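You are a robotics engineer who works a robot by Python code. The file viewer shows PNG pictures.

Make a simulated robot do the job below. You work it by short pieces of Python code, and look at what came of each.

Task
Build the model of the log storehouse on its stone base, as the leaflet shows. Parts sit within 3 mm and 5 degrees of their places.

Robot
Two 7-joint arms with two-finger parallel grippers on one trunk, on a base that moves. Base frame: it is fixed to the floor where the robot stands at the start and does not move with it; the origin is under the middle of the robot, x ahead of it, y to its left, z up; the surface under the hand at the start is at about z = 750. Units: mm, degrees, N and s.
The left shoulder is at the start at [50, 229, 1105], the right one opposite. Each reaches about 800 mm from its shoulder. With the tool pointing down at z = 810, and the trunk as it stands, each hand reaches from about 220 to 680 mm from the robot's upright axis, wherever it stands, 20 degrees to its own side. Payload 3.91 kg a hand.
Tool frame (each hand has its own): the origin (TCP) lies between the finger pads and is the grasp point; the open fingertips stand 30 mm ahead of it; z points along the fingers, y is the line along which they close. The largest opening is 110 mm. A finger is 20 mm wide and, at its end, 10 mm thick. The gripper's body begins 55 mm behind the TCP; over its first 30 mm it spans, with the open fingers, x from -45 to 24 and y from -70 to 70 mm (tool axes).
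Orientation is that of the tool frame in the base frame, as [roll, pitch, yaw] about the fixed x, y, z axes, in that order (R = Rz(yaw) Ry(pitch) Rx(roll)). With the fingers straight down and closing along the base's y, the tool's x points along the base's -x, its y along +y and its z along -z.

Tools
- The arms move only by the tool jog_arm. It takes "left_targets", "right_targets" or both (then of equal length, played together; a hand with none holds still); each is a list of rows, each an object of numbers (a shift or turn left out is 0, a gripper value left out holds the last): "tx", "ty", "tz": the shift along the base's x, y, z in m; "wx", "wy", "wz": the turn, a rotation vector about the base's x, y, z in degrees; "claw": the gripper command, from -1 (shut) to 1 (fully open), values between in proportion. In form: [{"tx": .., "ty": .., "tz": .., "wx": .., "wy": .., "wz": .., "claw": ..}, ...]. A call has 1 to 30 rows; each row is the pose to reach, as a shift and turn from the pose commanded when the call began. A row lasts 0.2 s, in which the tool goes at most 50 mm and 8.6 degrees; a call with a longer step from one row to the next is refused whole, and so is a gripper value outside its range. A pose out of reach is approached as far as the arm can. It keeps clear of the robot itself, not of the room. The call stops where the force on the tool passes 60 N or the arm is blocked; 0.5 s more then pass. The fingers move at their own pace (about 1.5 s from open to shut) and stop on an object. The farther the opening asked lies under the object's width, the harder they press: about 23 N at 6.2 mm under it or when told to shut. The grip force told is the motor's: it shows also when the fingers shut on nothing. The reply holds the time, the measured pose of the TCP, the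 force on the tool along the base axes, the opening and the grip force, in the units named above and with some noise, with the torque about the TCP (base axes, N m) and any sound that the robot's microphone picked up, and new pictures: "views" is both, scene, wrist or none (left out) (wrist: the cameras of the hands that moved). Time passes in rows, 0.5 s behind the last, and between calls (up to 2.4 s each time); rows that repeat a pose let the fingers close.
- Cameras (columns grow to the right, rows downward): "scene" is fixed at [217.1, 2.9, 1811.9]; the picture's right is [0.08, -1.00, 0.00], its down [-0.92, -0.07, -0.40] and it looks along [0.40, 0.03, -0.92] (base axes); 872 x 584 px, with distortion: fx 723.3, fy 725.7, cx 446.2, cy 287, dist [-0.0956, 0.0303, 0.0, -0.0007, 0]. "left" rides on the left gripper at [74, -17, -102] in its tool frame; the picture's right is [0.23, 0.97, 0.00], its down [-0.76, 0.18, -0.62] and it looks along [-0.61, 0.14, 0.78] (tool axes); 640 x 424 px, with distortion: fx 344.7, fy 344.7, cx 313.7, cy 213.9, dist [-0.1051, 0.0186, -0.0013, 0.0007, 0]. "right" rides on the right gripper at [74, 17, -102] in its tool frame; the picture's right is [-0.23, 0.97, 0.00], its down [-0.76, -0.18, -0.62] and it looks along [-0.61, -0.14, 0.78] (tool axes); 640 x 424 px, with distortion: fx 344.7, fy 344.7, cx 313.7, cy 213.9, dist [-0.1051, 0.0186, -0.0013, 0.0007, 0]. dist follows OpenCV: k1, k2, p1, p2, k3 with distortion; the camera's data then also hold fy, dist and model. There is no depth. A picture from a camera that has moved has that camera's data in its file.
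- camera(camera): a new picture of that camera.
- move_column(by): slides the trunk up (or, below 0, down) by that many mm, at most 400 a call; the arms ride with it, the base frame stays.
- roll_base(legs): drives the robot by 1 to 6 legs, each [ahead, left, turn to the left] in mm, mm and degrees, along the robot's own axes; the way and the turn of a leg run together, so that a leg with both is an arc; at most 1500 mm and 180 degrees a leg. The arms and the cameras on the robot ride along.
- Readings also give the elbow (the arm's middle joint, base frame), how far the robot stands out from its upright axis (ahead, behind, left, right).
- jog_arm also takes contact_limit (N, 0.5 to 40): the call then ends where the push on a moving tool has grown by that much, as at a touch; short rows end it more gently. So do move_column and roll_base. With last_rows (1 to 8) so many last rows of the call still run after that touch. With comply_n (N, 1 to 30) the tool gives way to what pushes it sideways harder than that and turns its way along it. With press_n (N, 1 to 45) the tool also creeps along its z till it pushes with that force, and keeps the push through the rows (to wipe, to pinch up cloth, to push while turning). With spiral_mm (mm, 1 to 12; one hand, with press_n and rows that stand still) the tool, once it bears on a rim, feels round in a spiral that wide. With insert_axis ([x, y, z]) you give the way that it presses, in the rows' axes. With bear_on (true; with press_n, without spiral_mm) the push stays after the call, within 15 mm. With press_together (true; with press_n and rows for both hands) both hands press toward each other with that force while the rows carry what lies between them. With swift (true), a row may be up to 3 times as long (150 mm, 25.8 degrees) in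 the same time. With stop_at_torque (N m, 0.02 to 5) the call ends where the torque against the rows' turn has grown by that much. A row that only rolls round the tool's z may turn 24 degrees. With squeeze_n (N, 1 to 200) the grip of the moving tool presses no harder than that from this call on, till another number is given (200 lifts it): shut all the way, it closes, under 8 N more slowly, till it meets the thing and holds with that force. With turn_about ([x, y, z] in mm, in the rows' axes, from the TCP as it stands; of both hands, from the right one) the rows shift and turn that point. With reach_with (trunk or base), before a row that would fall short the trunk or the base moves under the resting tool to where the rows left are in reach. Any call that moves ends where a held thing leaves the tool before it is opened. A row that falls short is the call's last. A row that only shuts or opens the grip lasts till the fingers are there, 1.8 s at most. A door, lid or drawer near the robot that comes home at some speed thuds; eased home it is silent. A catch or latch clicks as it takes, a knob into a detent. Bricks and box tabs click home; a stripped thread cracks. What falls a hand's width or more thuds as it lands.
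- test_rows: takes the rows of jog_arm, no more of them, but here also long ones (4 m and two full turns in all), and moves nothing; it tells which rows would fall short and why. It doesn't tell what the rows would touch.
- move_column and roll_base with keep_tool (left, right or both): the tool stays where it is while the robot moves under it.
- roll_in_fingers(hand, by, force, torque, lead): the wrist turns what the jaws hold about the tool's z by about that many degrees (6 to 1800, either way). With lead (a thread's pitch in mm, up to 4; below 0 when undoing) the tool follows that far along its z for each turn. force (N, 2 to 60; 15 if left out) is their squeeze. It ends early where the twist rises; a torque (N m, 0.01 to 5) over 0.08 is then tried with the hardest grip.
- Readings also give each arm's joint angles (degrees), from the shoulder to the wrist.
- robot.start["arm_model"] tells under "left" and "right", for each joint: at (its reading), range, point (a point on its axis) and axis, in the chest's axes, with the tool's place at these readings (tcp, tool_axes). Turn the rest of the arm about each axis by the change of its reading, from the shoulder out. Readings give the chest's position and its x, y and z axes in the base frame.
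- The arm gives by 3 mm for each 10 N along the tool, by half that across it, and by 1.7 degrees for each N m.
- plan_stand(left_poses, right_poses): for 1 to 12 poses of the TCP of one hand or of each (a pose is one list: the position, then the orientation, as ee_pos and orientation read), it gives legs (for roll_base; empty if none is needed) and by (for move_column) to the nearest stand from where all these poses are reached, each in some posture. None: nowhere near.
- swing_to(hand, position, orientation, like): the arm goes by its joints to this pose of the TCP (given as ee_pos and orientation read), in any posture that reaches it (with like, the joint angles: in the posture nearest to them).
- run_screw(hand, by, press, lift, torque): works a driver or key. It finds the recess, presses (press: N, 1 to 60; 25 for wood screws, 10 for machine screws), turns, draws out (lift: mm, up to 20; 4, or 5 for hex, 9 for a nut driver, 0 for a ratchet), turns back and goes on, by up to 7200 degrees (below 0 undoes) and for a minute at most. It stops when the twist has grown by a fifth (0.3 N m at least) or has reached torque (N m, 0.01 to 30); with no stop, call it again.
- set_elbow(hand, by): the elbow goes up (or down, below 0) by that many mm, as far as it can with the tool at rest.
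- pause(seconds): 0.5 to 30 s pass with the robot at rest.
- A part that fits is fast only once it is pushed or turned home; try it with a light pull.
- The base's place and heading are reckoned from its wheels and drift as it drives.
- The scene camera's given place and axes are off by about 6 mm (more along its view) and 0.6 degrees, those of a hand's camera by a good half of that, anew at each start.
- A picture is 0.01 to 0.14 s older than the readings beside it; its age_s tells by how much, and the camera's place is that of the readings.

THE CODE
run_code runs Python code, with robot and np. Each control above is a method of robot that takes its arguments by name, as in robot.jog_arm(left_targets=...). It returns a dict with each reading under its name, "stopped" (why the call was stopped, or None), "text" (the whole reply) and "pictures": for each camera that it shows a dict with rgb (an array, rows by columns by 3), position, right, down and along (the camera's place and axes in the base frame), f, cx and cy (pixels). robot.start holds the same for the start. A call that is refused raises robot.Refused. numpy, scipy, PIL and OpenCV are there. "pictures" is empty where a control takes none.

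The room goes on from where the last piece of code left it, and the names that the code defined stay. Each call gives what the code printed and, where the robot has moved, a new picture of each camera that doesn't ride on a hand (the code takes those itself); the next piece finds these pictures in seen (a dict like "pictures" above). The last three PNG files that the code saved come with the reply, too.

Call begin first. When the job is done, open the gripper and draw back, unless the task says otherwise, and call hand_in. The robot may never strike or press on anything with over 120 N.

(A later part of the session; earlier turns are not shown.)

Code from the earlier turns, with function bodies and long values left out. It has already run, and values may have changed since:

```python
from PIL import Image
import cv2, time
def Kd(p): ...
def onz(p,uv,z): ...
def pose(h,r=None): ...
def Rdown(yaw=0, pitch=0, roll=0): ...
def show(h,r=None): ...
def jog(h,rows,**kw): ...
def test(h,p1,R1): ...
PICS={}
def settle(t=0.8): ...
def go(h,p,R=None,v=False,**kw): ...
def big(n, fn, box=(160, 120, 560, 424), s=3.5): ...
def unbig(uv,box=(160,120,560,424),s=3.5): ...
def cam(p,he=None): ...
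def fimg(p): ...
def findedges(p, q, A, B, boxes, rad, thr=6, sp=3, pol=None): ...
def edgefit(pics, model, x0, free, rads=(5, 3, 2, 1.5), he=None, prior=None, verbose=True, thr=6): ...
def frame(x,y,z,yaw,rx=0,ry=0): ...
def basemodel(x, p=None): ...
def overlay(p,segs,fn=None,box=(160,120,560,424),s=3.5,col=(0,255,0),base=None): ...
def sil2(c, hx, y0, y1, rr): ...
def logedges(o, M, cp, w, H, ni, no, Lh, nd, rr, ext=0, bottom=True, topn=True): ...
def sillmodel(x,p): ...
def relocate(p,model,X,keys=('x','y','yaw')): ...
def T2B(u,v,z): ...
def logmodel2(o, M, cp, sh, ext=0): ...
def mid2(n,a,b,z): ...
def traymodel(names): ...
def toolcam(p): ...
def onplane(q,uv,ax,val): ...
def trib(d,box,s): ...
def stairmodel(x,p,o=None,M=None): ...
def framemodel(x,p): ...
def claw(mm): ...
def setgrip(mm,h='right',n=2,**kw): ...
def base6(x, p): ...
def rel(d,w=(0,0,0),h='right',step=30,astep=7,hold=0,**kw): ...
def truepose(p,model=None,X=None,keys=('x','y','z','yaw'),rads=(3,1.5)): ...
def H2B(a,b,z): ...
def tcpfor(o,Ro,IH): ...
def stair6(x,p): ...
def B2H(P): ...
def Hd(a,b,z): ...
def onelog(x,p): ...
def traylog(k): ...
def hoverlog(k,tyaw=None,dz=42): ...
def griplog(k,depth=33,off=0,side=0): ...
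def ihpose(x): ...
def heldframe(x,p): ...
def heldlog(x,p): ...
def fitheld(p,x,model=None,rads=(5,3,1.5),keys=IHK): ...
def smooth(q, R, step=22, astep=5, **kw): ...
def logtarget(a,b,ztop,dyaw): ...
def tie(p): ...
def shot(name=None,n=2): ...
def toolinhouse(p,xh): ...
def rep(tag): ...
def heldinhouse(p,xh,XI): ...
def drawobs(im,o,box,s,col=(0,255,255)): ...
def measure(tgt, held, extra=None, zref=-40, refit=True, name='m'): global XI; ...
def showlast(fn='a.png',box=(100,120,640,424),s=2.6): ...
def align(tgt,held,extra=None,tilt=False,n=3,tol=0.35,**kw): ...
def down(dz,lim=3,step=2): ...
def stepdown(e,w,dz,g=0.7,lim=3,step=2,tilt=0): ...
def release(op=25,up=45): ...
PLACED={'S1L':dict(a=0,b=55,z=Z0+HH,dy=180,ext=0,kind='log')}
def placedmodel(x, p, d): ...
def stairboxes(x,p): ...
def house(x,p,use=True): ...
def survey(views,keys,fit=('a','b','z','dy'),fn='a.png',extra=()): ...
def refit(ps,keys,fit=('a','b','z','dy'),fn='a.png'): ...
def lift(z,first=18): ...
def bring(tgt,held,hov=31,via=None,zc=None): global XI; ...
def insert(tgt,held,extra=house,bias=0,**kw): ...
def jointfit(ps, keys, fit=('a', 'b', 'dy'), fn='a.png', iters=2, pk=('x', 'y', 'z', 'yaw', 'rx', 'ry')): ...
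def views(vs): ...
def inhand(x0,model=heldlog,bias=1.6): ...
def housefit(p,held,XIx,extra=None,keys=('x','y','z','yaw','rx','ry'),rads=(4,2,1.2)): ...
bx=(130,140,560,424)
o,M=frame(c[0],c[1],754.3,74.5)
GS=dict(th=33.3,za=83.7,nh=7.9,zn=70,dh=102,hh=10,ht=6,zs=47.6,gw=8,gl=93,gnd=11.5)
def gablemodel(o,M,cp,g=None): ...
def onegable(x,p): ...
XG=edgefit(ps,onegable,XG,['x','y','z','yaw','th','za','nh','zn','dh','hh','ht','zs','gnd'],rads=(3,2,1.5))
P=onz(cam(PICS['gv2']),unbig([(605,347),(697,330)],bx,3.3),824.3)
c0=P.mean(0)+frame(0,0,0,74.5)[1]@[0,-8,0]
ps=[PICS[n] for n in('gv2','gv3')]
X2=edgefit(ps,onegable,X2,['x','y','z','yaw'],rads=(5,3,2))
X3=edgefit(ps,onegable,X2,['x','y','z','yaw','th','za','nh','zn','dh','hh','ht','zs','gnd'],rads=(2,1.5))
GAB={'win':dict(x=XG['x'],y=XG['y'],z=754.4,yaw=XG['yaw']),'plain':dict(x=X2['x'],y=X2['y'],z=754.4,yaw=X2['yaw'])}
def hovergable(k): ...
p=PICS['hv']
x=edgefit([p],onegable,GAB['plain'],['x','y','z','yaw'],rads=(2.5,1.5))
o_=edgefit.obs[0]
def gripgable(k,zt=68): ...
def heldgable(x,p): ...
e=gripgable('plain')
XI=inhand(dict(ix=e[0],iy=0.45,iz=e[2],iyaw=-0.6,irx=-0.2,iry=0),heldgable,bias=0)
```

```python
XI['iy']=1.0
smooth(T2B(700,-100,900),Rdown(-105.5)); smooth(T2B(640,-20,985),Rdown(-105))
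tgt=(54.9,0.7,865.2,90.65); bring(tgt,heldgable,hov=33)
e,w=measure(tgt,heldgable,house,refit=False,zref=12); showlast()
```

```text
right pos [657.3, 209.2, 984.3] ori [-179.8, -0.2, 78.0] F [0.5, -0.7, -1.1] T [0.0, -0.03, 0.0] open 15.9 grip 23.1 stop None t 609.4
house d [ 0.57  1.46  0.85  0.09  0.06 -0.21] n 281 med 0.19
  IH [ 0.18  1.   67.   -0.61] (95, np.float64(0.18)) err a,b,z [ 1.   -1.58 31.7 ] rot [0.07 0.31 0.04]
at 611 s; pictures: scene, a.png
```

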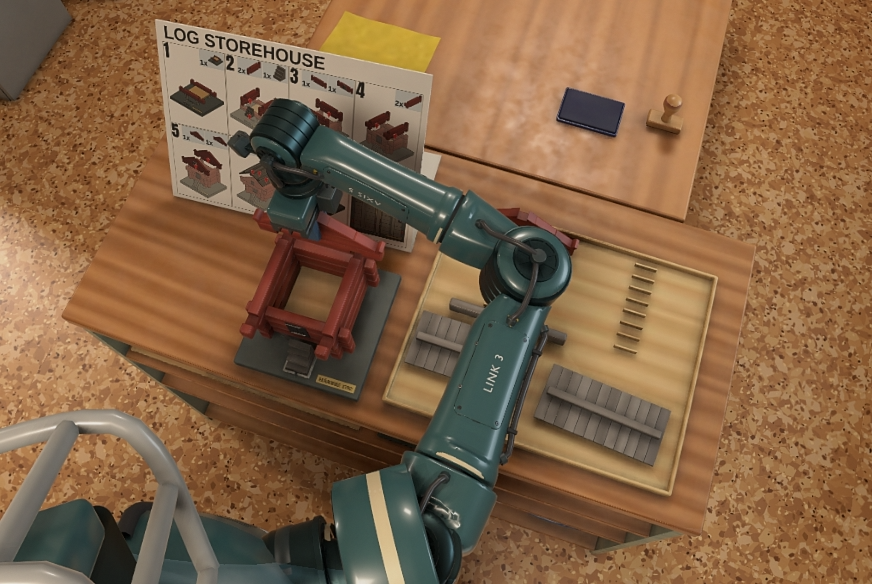

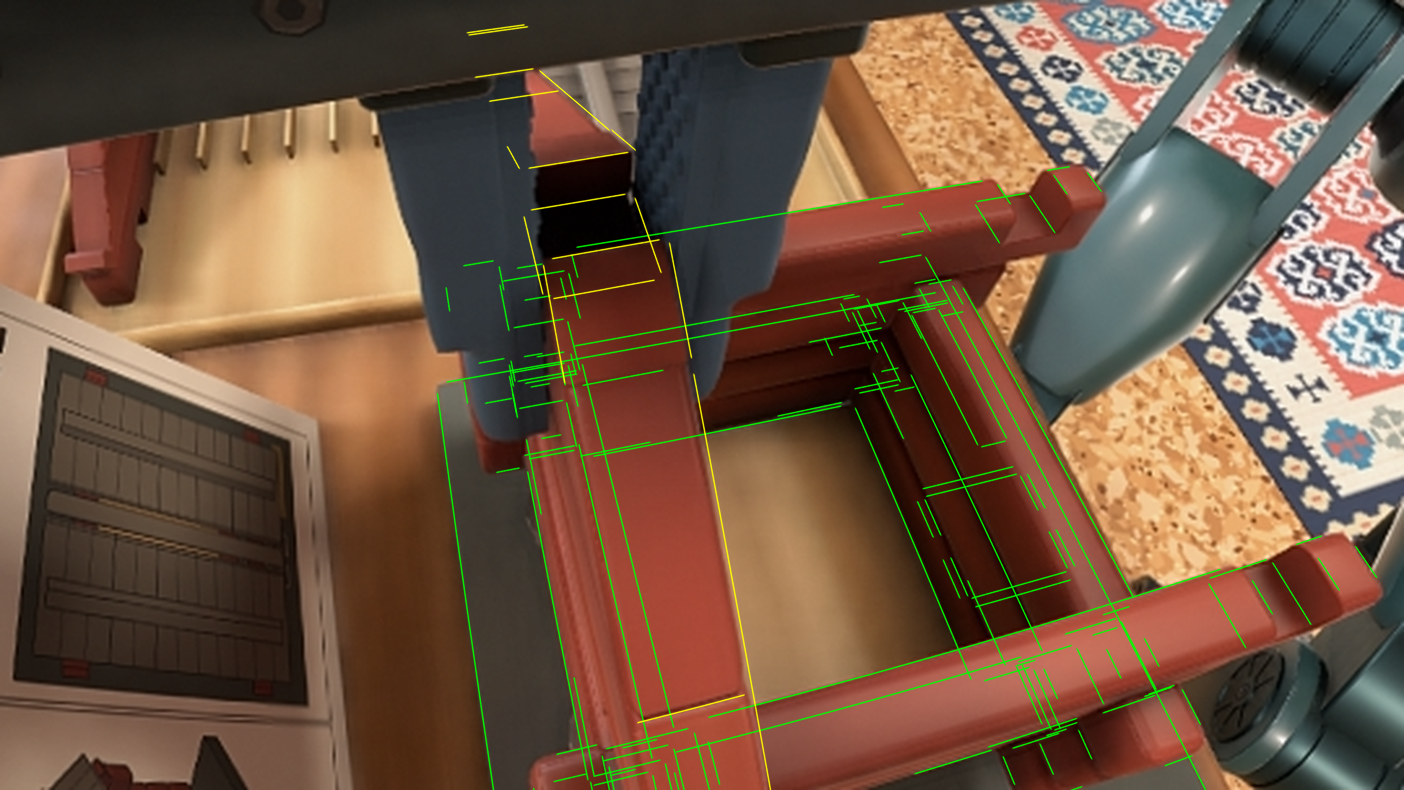

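```python
stepdown(e,w,2,g=1.0)
st,e,w=insert(tgt,heldgable,refit=False,zref=12); showlast()
```

```text
down 2 free z 962.5 F [0.14, -0.03, -0.67] T [-0.01, 0.0, 0.0] open 15.9
house d [ 0.59  1.48  0.49  0.03  0.12 -0.36] n 287 med 0.25
  IH [ 0.18  1.   67.   -0.61] (281, np.float64(0.19)) err a,b,z [-0.17 -0.51 29.09] rot [0.06 0.44 0.04]
down 3.1 free z 960.6 F [-0.02, 0.22, -0.94] T [0.0, -0.01, 0.01] open 15.9
house d [ 0.71  1.63  0.82  0.04  0.09 -0.1 ] n 277 med 0.26
  IH [ 0.18  1.   67.   -0.61] (287, np.float64(0.25)) err a,b,z [ 0.03  0.83 26.89] rot [0.02 0.2  0.06]
down 6.9 free z 953.0 F [0.06, 0.07, -0.81] T [0.0, 0.0, 0.02] open 15.9
house d [ 0.75  1.16  0.68  0.04  0.09 -0.08] n 285 med 0.25
  IH [ 0.18  1.   67.   -0.61] (277, np.float64(0.26)) err a,b,z [ 0.21  0.77 19.95] rot [0.04 0.16 0.1 ]
down 5.4 free z 947.3 F [-0.05, -0.2, -0.9] T [-0.01, 0.0, 0.01] open 15.9
house d [ 1.37  1.51  0.33  0.1   0.11 -0.37] n 270 med 0.21
  IH [ 0.18  1.   67.   -0.61] (285, np.float64(0.25)) err a,b,z [ 0.63 -0.34 14.05] rot [ 0.13  0.51 -0.48]
down 7.1 STOP stopped in row 5 (right hand): the force on the tool changed by as muc z 942.9 F [-0.17, -0.11, -0.69] T [-0.01, 0.0, 0.02] open 15.9
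house d [ 0.59  1.33  0.52 -0.07  0.16  0.01] n 272 med 0.24
  IH [ 0.18  1.   67.   -0.61] (270, np.float64(0.21)) err a,b,z [-0.78 -0.48  9.96] rot [ 0.01  0.04 -0.35]
at 621 s; pictures: scene, a.png
```

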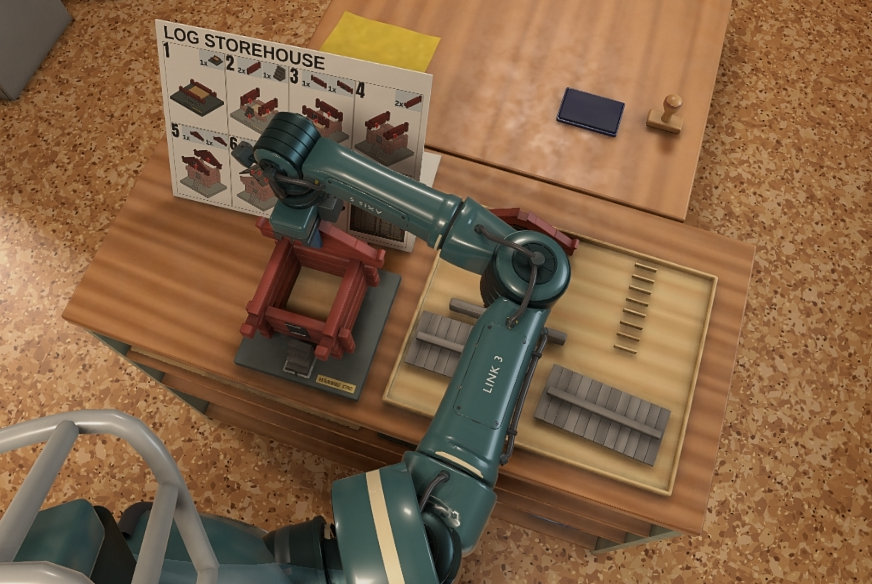

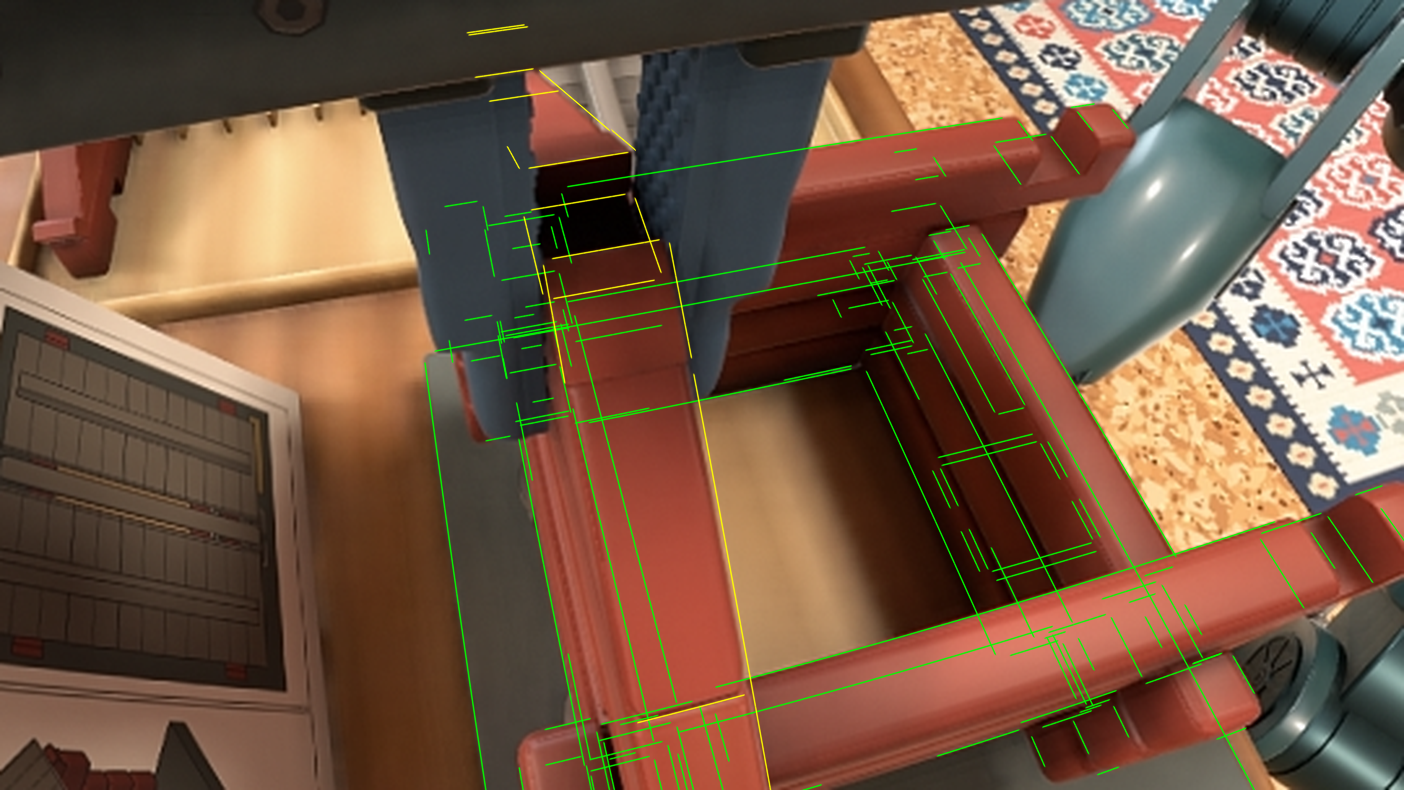

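```python
def retry(tgt,held,e,w,tries=4,seat=3,**kw):
    for i in range(tries):
        stepdown(e,w,-2.5,g=0.9); e,w=measure(tgt,held,house,refit=False,**kw)
        st=stepdown(e,w,6.5,g=0.7,step=1.2); e,w=measure(tgt,held,house,refit=False,**kw)
        if not st:
            st=stepdown(e,w,e[2]+5,g=0.4,step=1.0,lim=2.5); e,w=measure(tgt,held,house,refit=False,**kw)
        if e[2]<seat: return st,e,w
    return st,e,w
st,e,w=retry(tgt,heldgable,e,w,tries=2,zref=12)
```

```text
down -2.5 free z 946.6 F [0.09, 0.19, -0.94] T [0.02, -0.01, 0.0] open 15.9
house d [ 0.76  1.15  0.97 -0.08  0.18 -0.04] n 283 med 0.22
  IH [ 0.18  1.   67.   -0.61] (272, np.float64(0.24)) err a,b,z [-0.75 -0.11 12.82] rot [-0.02  0.06  0.17]
down 6.5 free z 941.3 F [0.19, 0.15, -0.64] T [0.01, 0.0, -0.01] open 15.9
house d [-0.15 -0.32  1.5  -0.07  0.1  -0.02] n 264 med 0.24
  IH [ 0.18  1.   67.   -0.61] (283, np.float64(0.22)) err a,b,z [0.16 0.16 6.98] rot [0.03 0.12 0.14]
down 12.0 STOP stopped in row 9 (right hand): the force on the tool changed by as muc z 933.4 F [0.04, 0.0, 0.85] T [-0.03, 0.04, -0.01] open 15.9
house d [ 0.9   1.42  1.29 -0.03  0.16 -0.14] n 274 med 0.24
  IH [ 0.18  1.   67.   -0.61] (264, np.float64(0.24)) err a,b,z [ 0.33 -0.06 -0.19] rot [-0.1   0.17  0.14]
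at 628 s; pictures: scene
```

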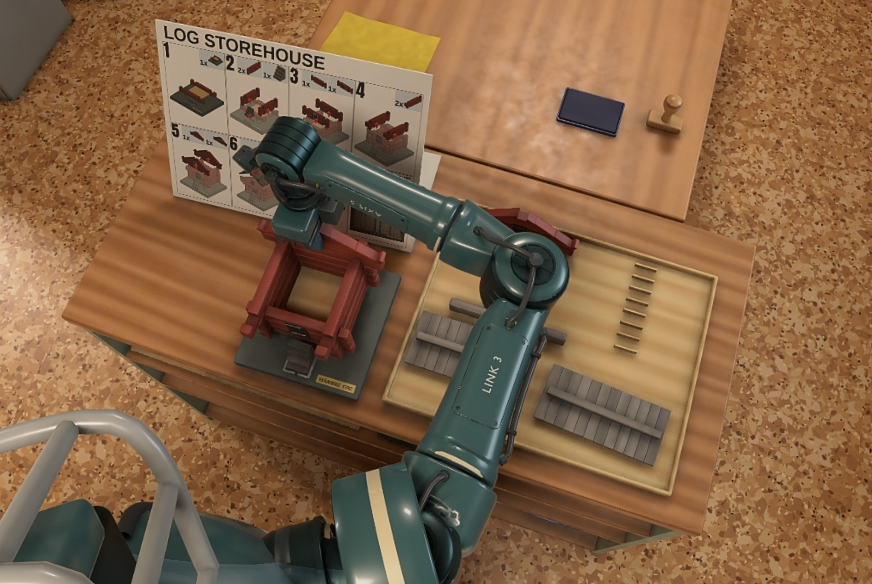

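```python
release(up=62)
PLACED['GB']=dict(a=55.2,b=0.65,z=865.2,dy=90.8,kind='gable',ok=False)
setgrip(28); smooth(T2B(660,120,995),Rdown(-105),step=35); smooth(T2B(720,92,920),Rdown(-105),step=35); hovergable('win')
e=gripgable('win'); lift(850)
XI=inhand(dict(ix=e[0],iy=1.2,iz=e[2],iyaw=-0.6,irx=-0.2,iry=0),heldgable,bias=0)
```

```text
every row is in reach every row is in reach
{'x': 756.66, 'y': -80.83, 'yaw': 74.56}
n [117] med [0.23]
tcp [755.3 -80.4 876.2]
right pos [757.4, -82.1, 820.9] ori [-179.8, 0.0, 74.4] F [-0.5, -0.7, 0.4] T [-0.01, -0.02, 0.0] open 28.2 grip 0.1 stop None t 645.4
{'x': 757.27, 'y': -80.22, 'z': 754.83, 'yaw': 74.4}
n [110] med [0.26]
in tool before [ 0.97 -0.29 65.84]
right pos [756.4, -81.8, 821.4] ori [179.9, 0.5, 74.7] F [-2.0, -0.3, 1.0] T [-0.06, 0.13, 0.04] open 15.8 grip 22.7 stop None t 647.3
{'ix': 1.32, 'iy': 1.57, 'iz': 64.97, 'iyaw': -0.41}
n [96] med [0.21]
{'ix': 1.32, 'iy': 1.57, 'iyaw': -0.41}
n [97] med [0.21]
at 651 s; pictures: scene, hv.png, ih.png
```

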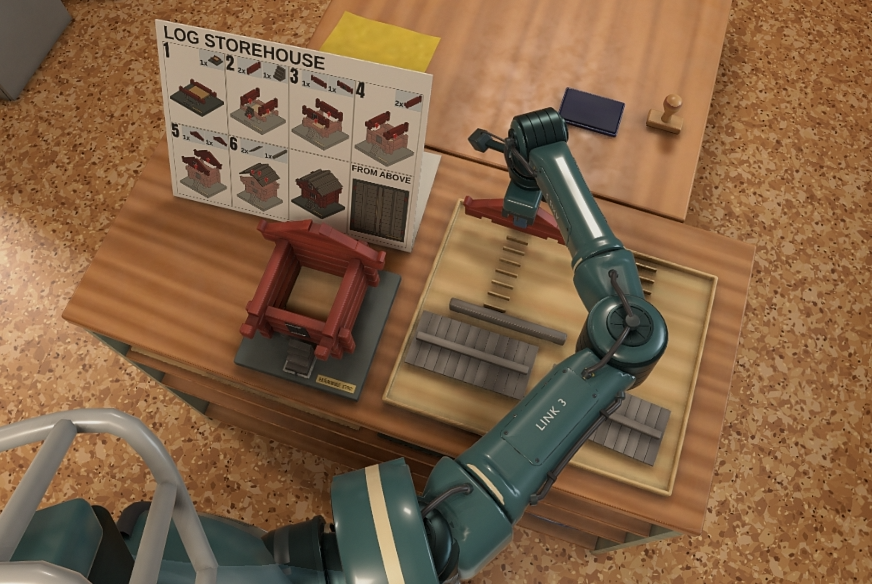

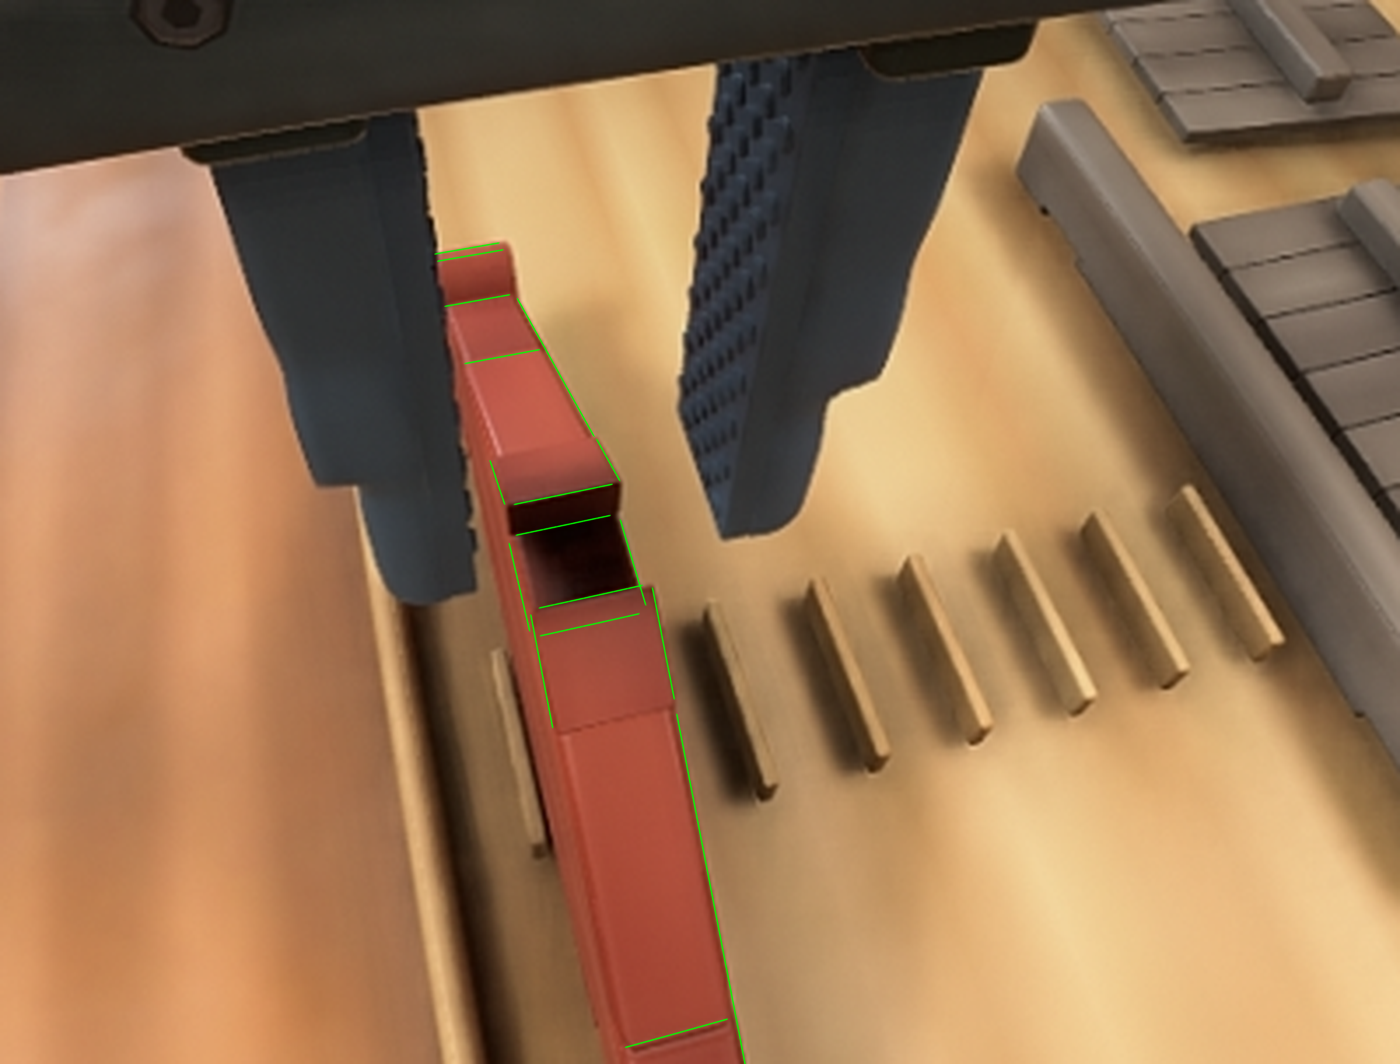

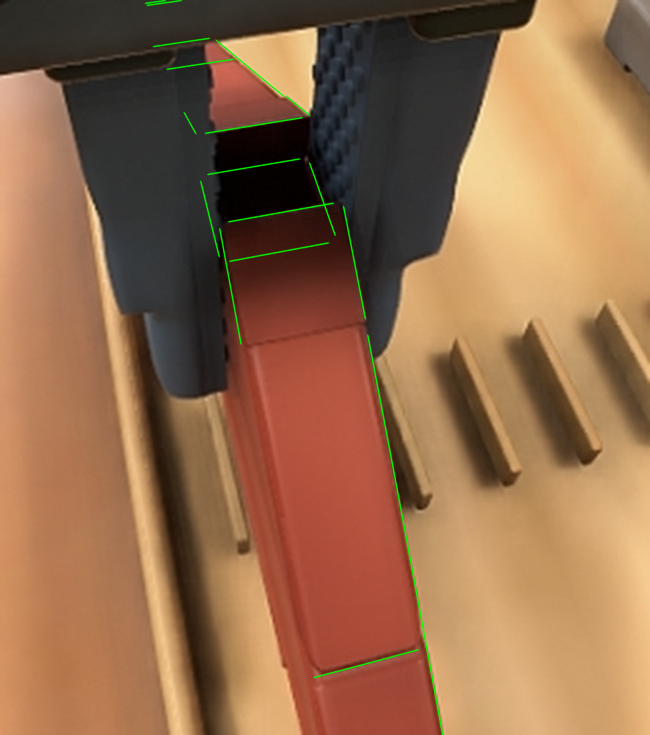

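```python
XI['iy']=1.1; XI['iyaw']=-0.55
smooth(T2B(680,92,900),Rdown(-105.5)); smooth(T2B(520,110,985),Rdown(-105))
tgt=(-80.0,0.4,865.2,90.65); bring(tgt,heldgable,hov=33)
e,w=measure(tgt,heldgable,house,refit=False,zref=12); showlast()
```

```text
right pos [524.7, 239.9, 983.6] ori [-179.9, -0.3, 78.1] F [0.0, -0.3, -0.2] T [-0.01, 0.02, -0.01] open 15.8 grip 22.3 stop None t 661.1
house d [ 0.24 -0.73  0.41 -0.2  -0.03  0.18] n 266 med 0.28
  IH [ 1.32  1.1  64.97 -0.55] (97, np.float64(0.21)) err a,b,z [-0.42 -0.42 33.58] rot [-0.18 -0.29 -0.16]
at 663 s; pictures: scene, a.png
```

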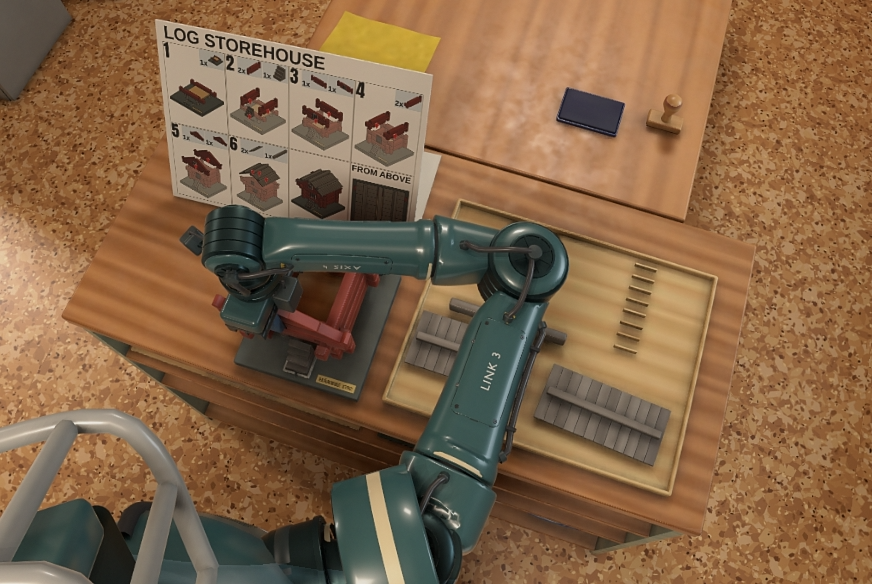

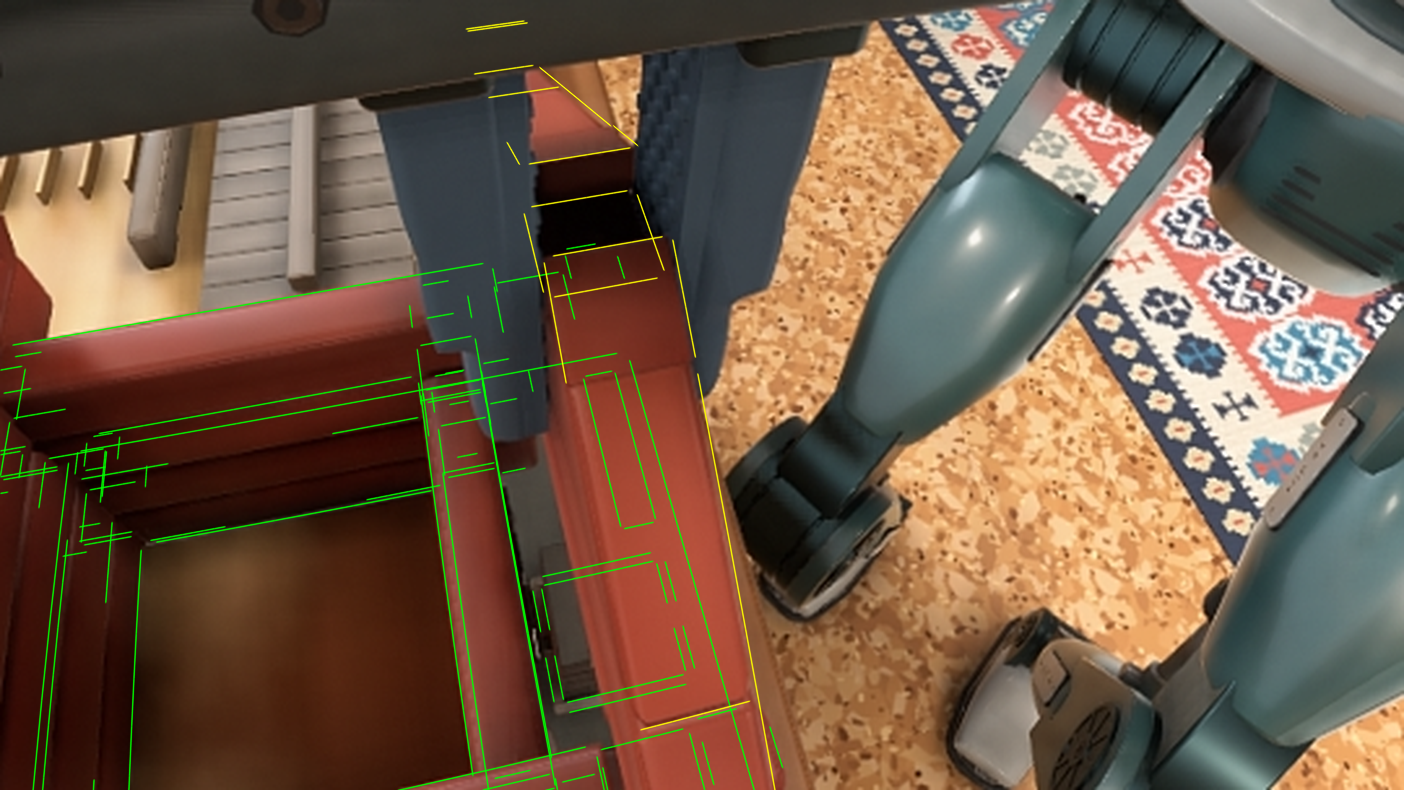

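```python
st,e,w=insert(tgt,heldgable,refit=False,zref=12)
if e[2]>3: st,e,w=retry(tgt,heldgable,e,w,tries=1,zref=12)
showlast()
```

```text
house d [ 0.24 -0.72  0.41 -0.2  -0.03  0.18] n 268 med 0.27
  IH [ 1.32  1.1  64.97 -0.55] (266, np.float64(0.28)) err a,b,z [-0.42 -0.42 33.57] rot [-0.19 -0.29 -0.17]
down 7.6 free z 955.8 F [-0.04, -0.08, -0.77] T [0.02, -0.01, -0.03] open 15.8
house d [-0.01 -1.2   0.67 -0.18  0.    0.21] n 244 med 0.26
  IH [ 1.32  1.1  64.97 -0.55] (268, np.float64(0.27)) err a,b,z [ 0.75  0.4  24.7 ] rot [-0.19 -0.31 -0.2 ]
down 4.7 free z 952.3 F [-0.4, -0.02, -0.51] T [-0.03, -0.02, -0.04] open 15.8
house d [ 0.4  -0.27  0.41 -0.07  0.01  0.19] n 263 med 0.27
  IH [ 1.32  1.1  64.97 -0.55] (244, np.float64(0.26)) err a,b,z [-0.21  1.04 20.53] rot [-0.18 -0.29  0.29]
down 6.0 free z 945.6 F [0.21, -0.2, -0.98] T [-0.01, 0.04, 0.03] open 15.8
house d [ 0.28 -0.05  0.27 -0.15 -0.    0.32] n 273 med 0.26
  IH [ 1.32  1.1  64.97 -0.55] (263, np.float64(0.27)) err a,b,z [ 0.28 -0.13 14.46] rot [-0.21 -0.43  0.3 ]
down 7.5 free z 936.5 F [0.21, 0.13, -0.54] T [-0.01, 0.01, 0.0] open 15.8
house d [-0.09 -1.43 -0.39 -0.03 -0.07  0.34] n 292 med 0.36
  IH [ 1.32  1.1  64.97 -0.55] (273, np.float64(0.26)) err a,b,z [-0.62 -0.21  6.3 ] rot [-0.22 -0.39 -0.25]
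down 10.3 STOP stopped in row 9 (right hand): the force on the tool changed by as muc z 932.2 F [0.1, 0.22, 0.23] T [-0.03, 0.01, -0.04] open 15.8
house d [-0.61 -0.41  0.54 -0.07  0.    0.47] n 292 med 0.32
  IH [ 1.32  1.1  64.97 -0.55] (292, np.float64(0.36)) err a,b,z [-0.33 -0.33  0.13] rot [-0.35 -0.48 -0.22]
at 675 s; pictures: scene, a.png
```

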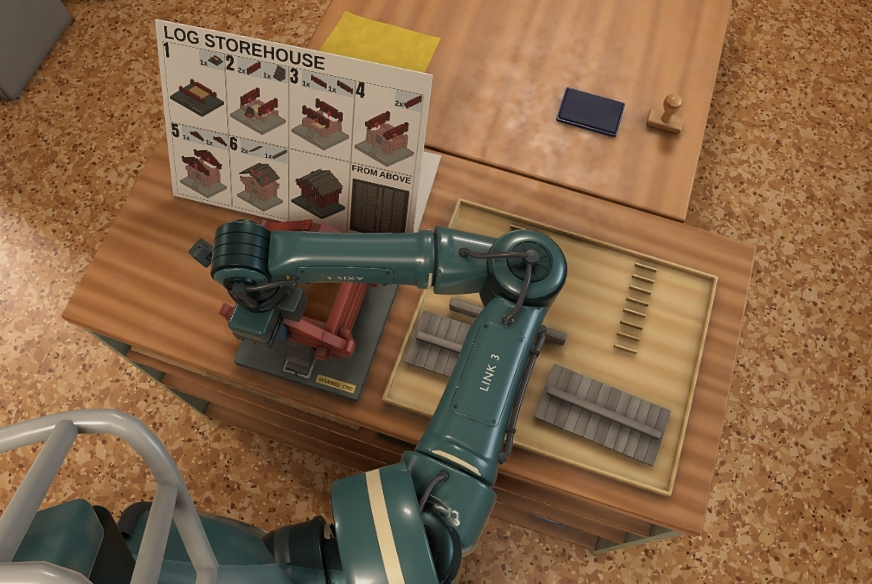

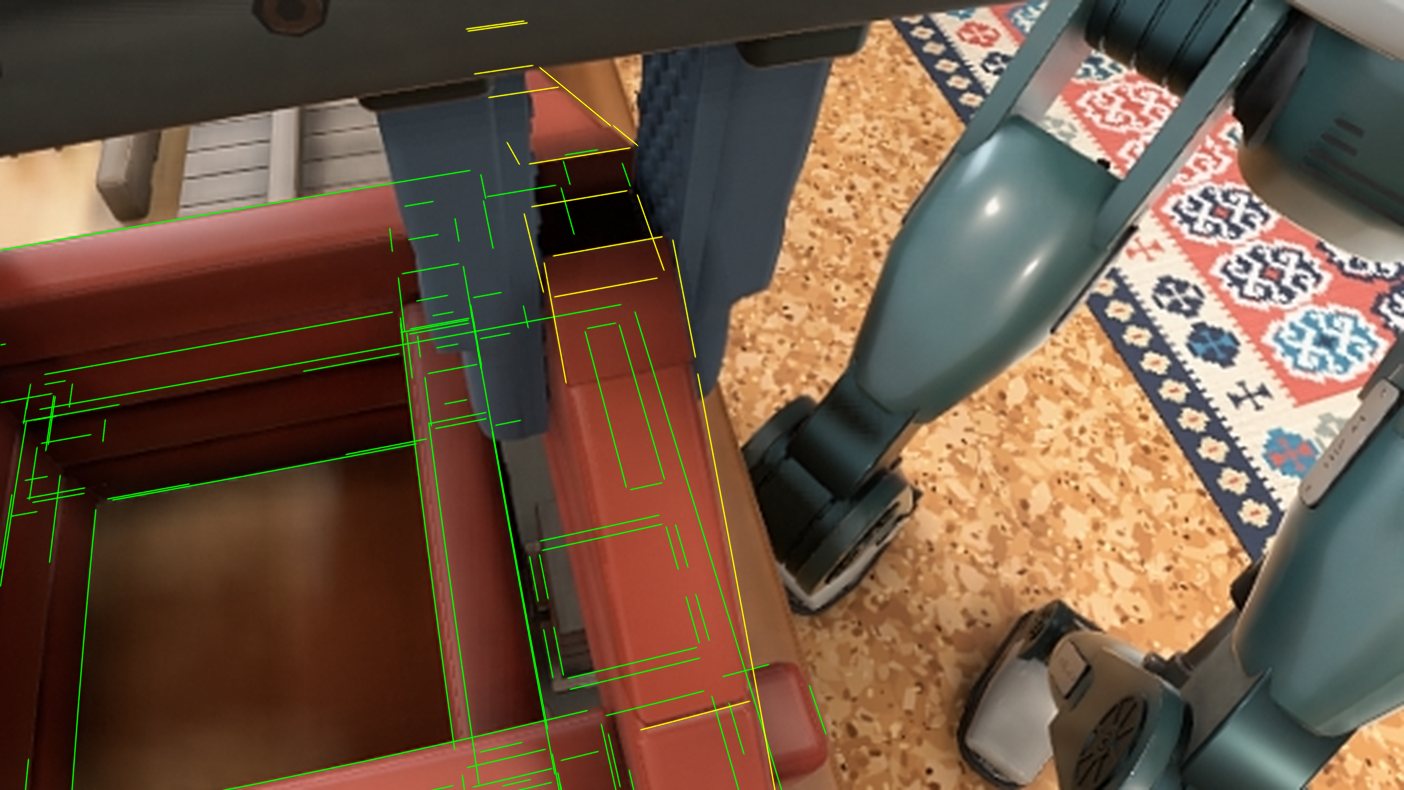

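```python
release(up=62); rel((0,0,30)); setgrip(110)
PLACED['GF']=dict(a=-80.3,b=0.1,z=865.2,dy=90.45,kind='gable',ok=False)
ps=views([(-90,5,-10,40,1030),(-90,-18,-10,-10,1030),(0,-18,-10,-10,1030),(0,0,-70,0,1020)])
qs=jointfit(ps,['GB','GF'],fit=('a','b','z','dy','rx','ry'))
```

```text
GB {'a': 54.72, 'b': 0.99, 'z': 864.67, 'dy': 90.83, 'rx': -0.68, 'ry': -0.08}
n [116, 142, 142, 90] med [0.31, 0.29, 0.47, 0.33]
GF {'a': -80.04, 'b': 0.24, 'z': 863.95, 'dy': 90.35, 'rx': -0.77, 'ry': 0.05}
n [133, 132, 147, 177] med [0.3, 0.31, 0.24, 0.29]
view [-0.25  0.68  0.96 -0.19  0.22  0.41] 0.21
view [-0.49  0.13  0.66  0.06  0.05  0.72] 0.17
view [-0.16 -1.6   0.04  0.06 -0.37 -0.02] 0.21
view [-0.45 -0.88  0.32  0.06 -0.17 -0.28] 0.22
at 692 s; pictures: scene, a.png
```

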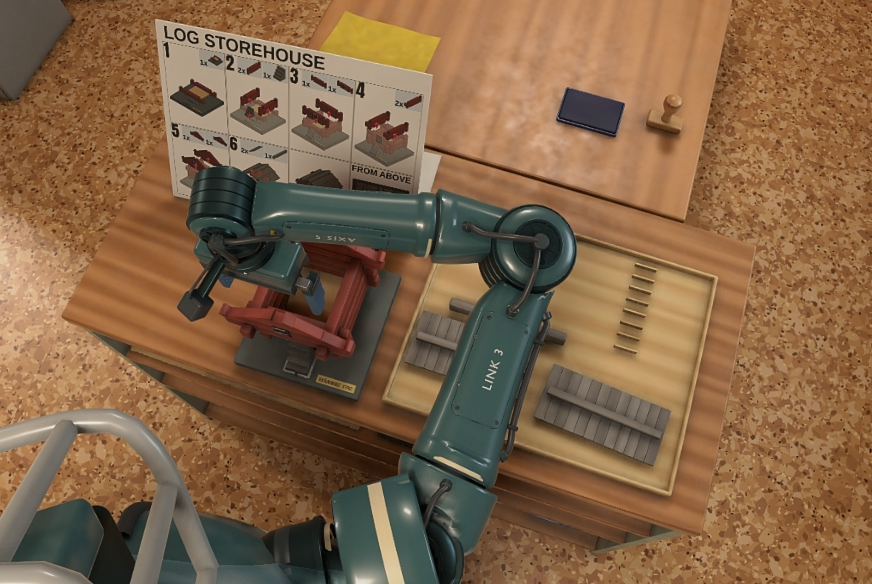

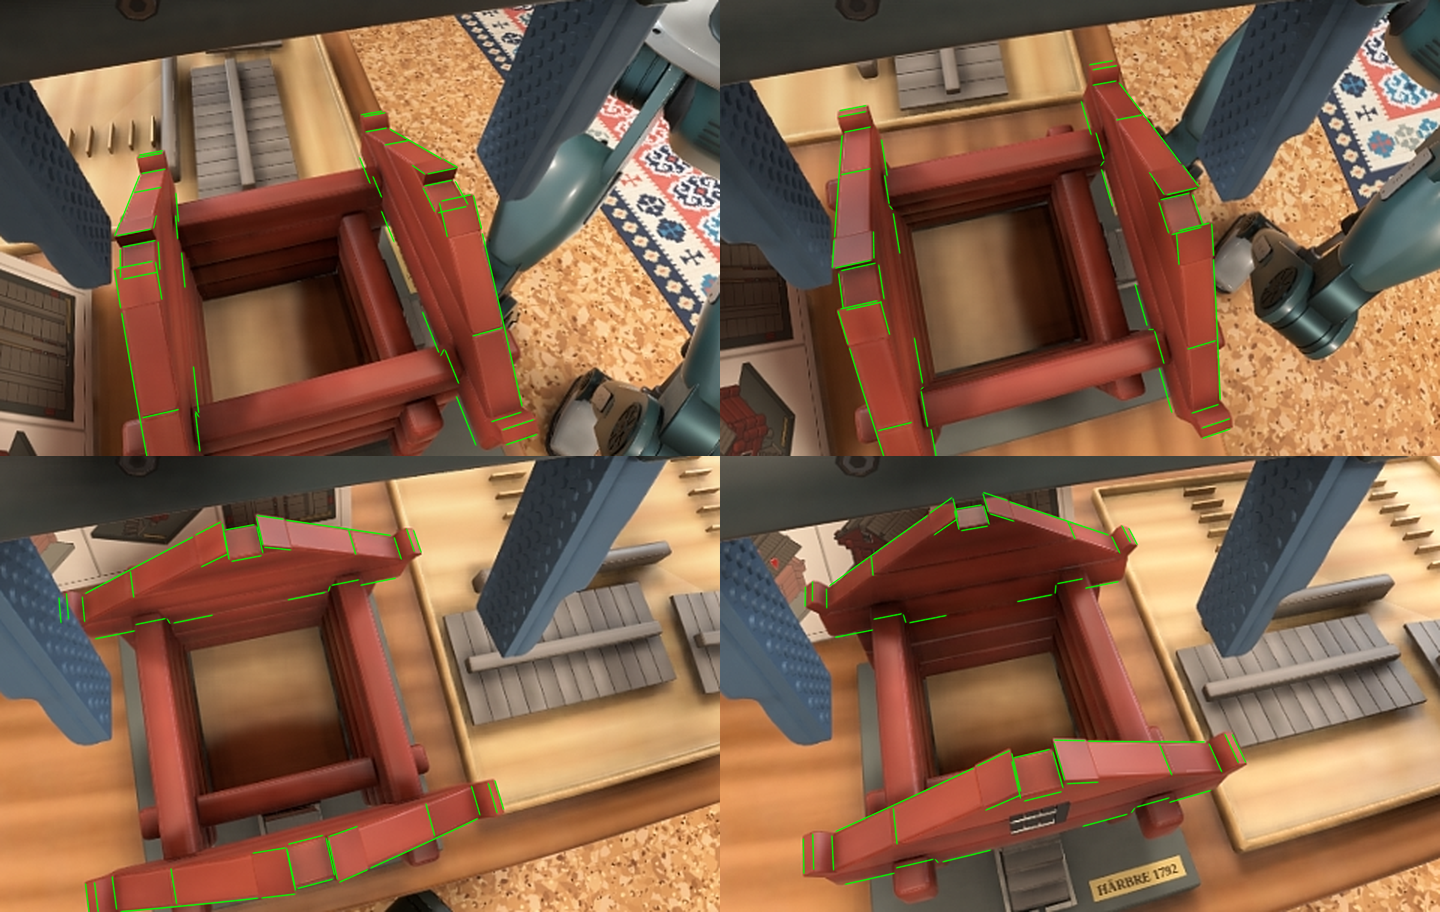

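```python
def und(p,uv):
    K,d=Kd(p); return cv2.undistortPointsIter(np.array(uv,float).reshape(-1,1,2),K,d,None,None,(3,100,1e-9)).reshape(-1,2)
def topview(n,corners,fn,sc=5):
    p=PICS[n]; uv=np.array(corners,float); uv=np.c_[639-((uv[:,0]+.5)/2.2-.5),423-((uv[:,1]+.5)/2.2-.5+120)]
    mm=np.array([[90,100],[90,-100],[-120,-100],[-120,100]],float)
    Hm,_=cv2.findHomography(mm,und(p,uv))
    A,B=np.meshgrid(np.arange(98,-128,-1/sc),np.arange(108,-108,-1/sc),indexing='ij')
    n_=cv2.perspectiveTransform(np.c_[A.ravel(),B.ravel()].reshape(-1,1,2),Hm).reshape(-1,2); K,d=Kd(p)
    px=cv2.projectPoints(np.c_[n_,np.ones(len(n_))],np.zeros(3),np.zeros(3),K,d)[0].reshape(A.shape+(2,)).astype(np.float32)
    im=cv2.remap(p['rgb'],px[...,0],px[...,1],cv2.INTER_LANCZOS4); out=(255*np.clip(im/130.,0,1)**0.8).astype(np.uint8); Image.fromarray(out).save(fn); return im
TV=topview('e0',[(556,256),(895,212),(957,586),(594,635)],'a.png')
big('e1','b.png',box=(240,195,420,390),s=6)
```

```text
at 692 s; pictures: a.png, b.png
```

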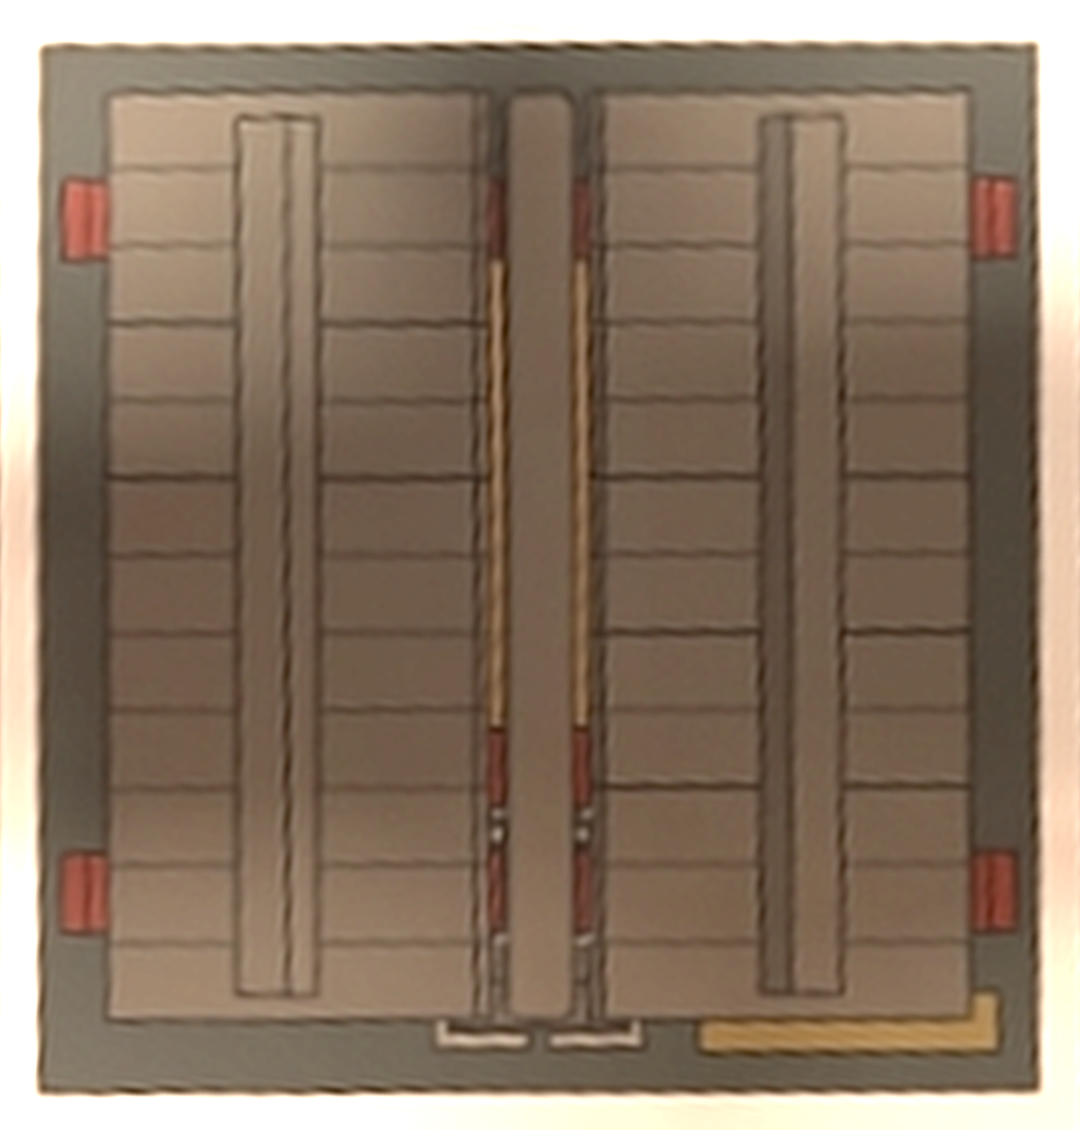

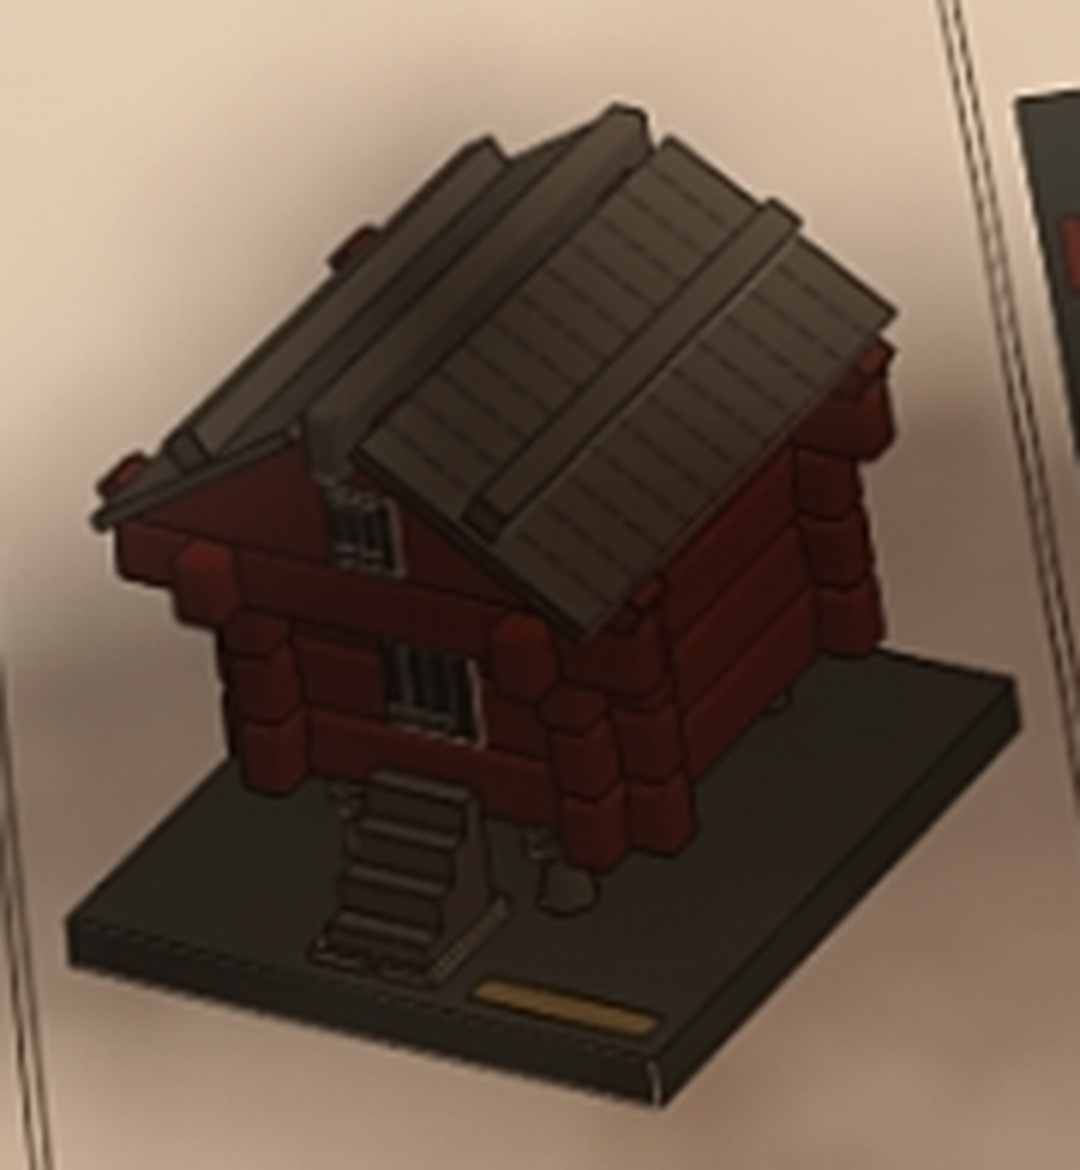

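```python
for k in('GB','GF'): PLACED[k].update(z=864.6,rx=0,ry=0,a=PLACED[k]['a']+0.35)
smooth(T2B(520,120,1000),Rdown(-13,0),step=35)
L=[(-13,0,(540,110,880)),(-103,0,(540,110,880)),(-103,45,(500,-10,815)),(-103,0,(510,-100,880)),(-13,-5,(520,-100,880))]
for i,(yaw,pitch,q) in enumerate(L):
    R=Rdown(yaw,pitch); q=T2B(*q); t=test('right',q,R); print(i,t[:120])
```

```text
0 every row is in reach
1 every row is in reach
2 every row is in reach
3 every row is in reach
4 every row is in reach
at 695 s; pictures: scene
```

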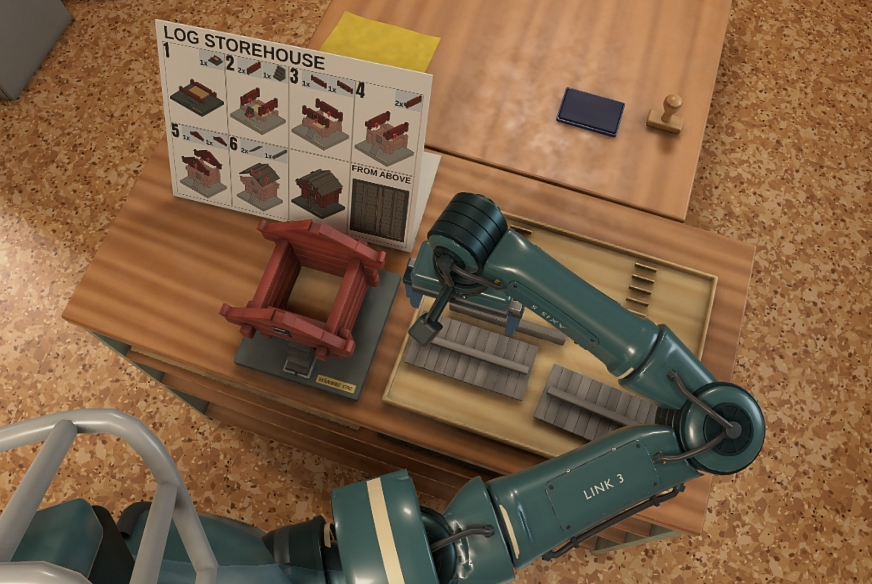

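```python
for i,(yaw,pitch,q) in enumerate([(-13,0,(540,105,885)),(-103,0,(540,110,885)),(-103,0,(510,-100,885)),(-13,-5,(510,-100,885))]):
    smooth(T2B(*q),Rdown(yaw,pitch),step=35,astep=8); shot('rv%d'%i)
bx=(130,140,560,424)
big('rv0','a.png',box=bx,s=3.3); big('rv1','b.png',box=bx,s=3.3); big('rv3','c.png',box=bx,s=3.3)
```

```text
at 709 s; pictures: scene, a.png, b.png, c.png
```

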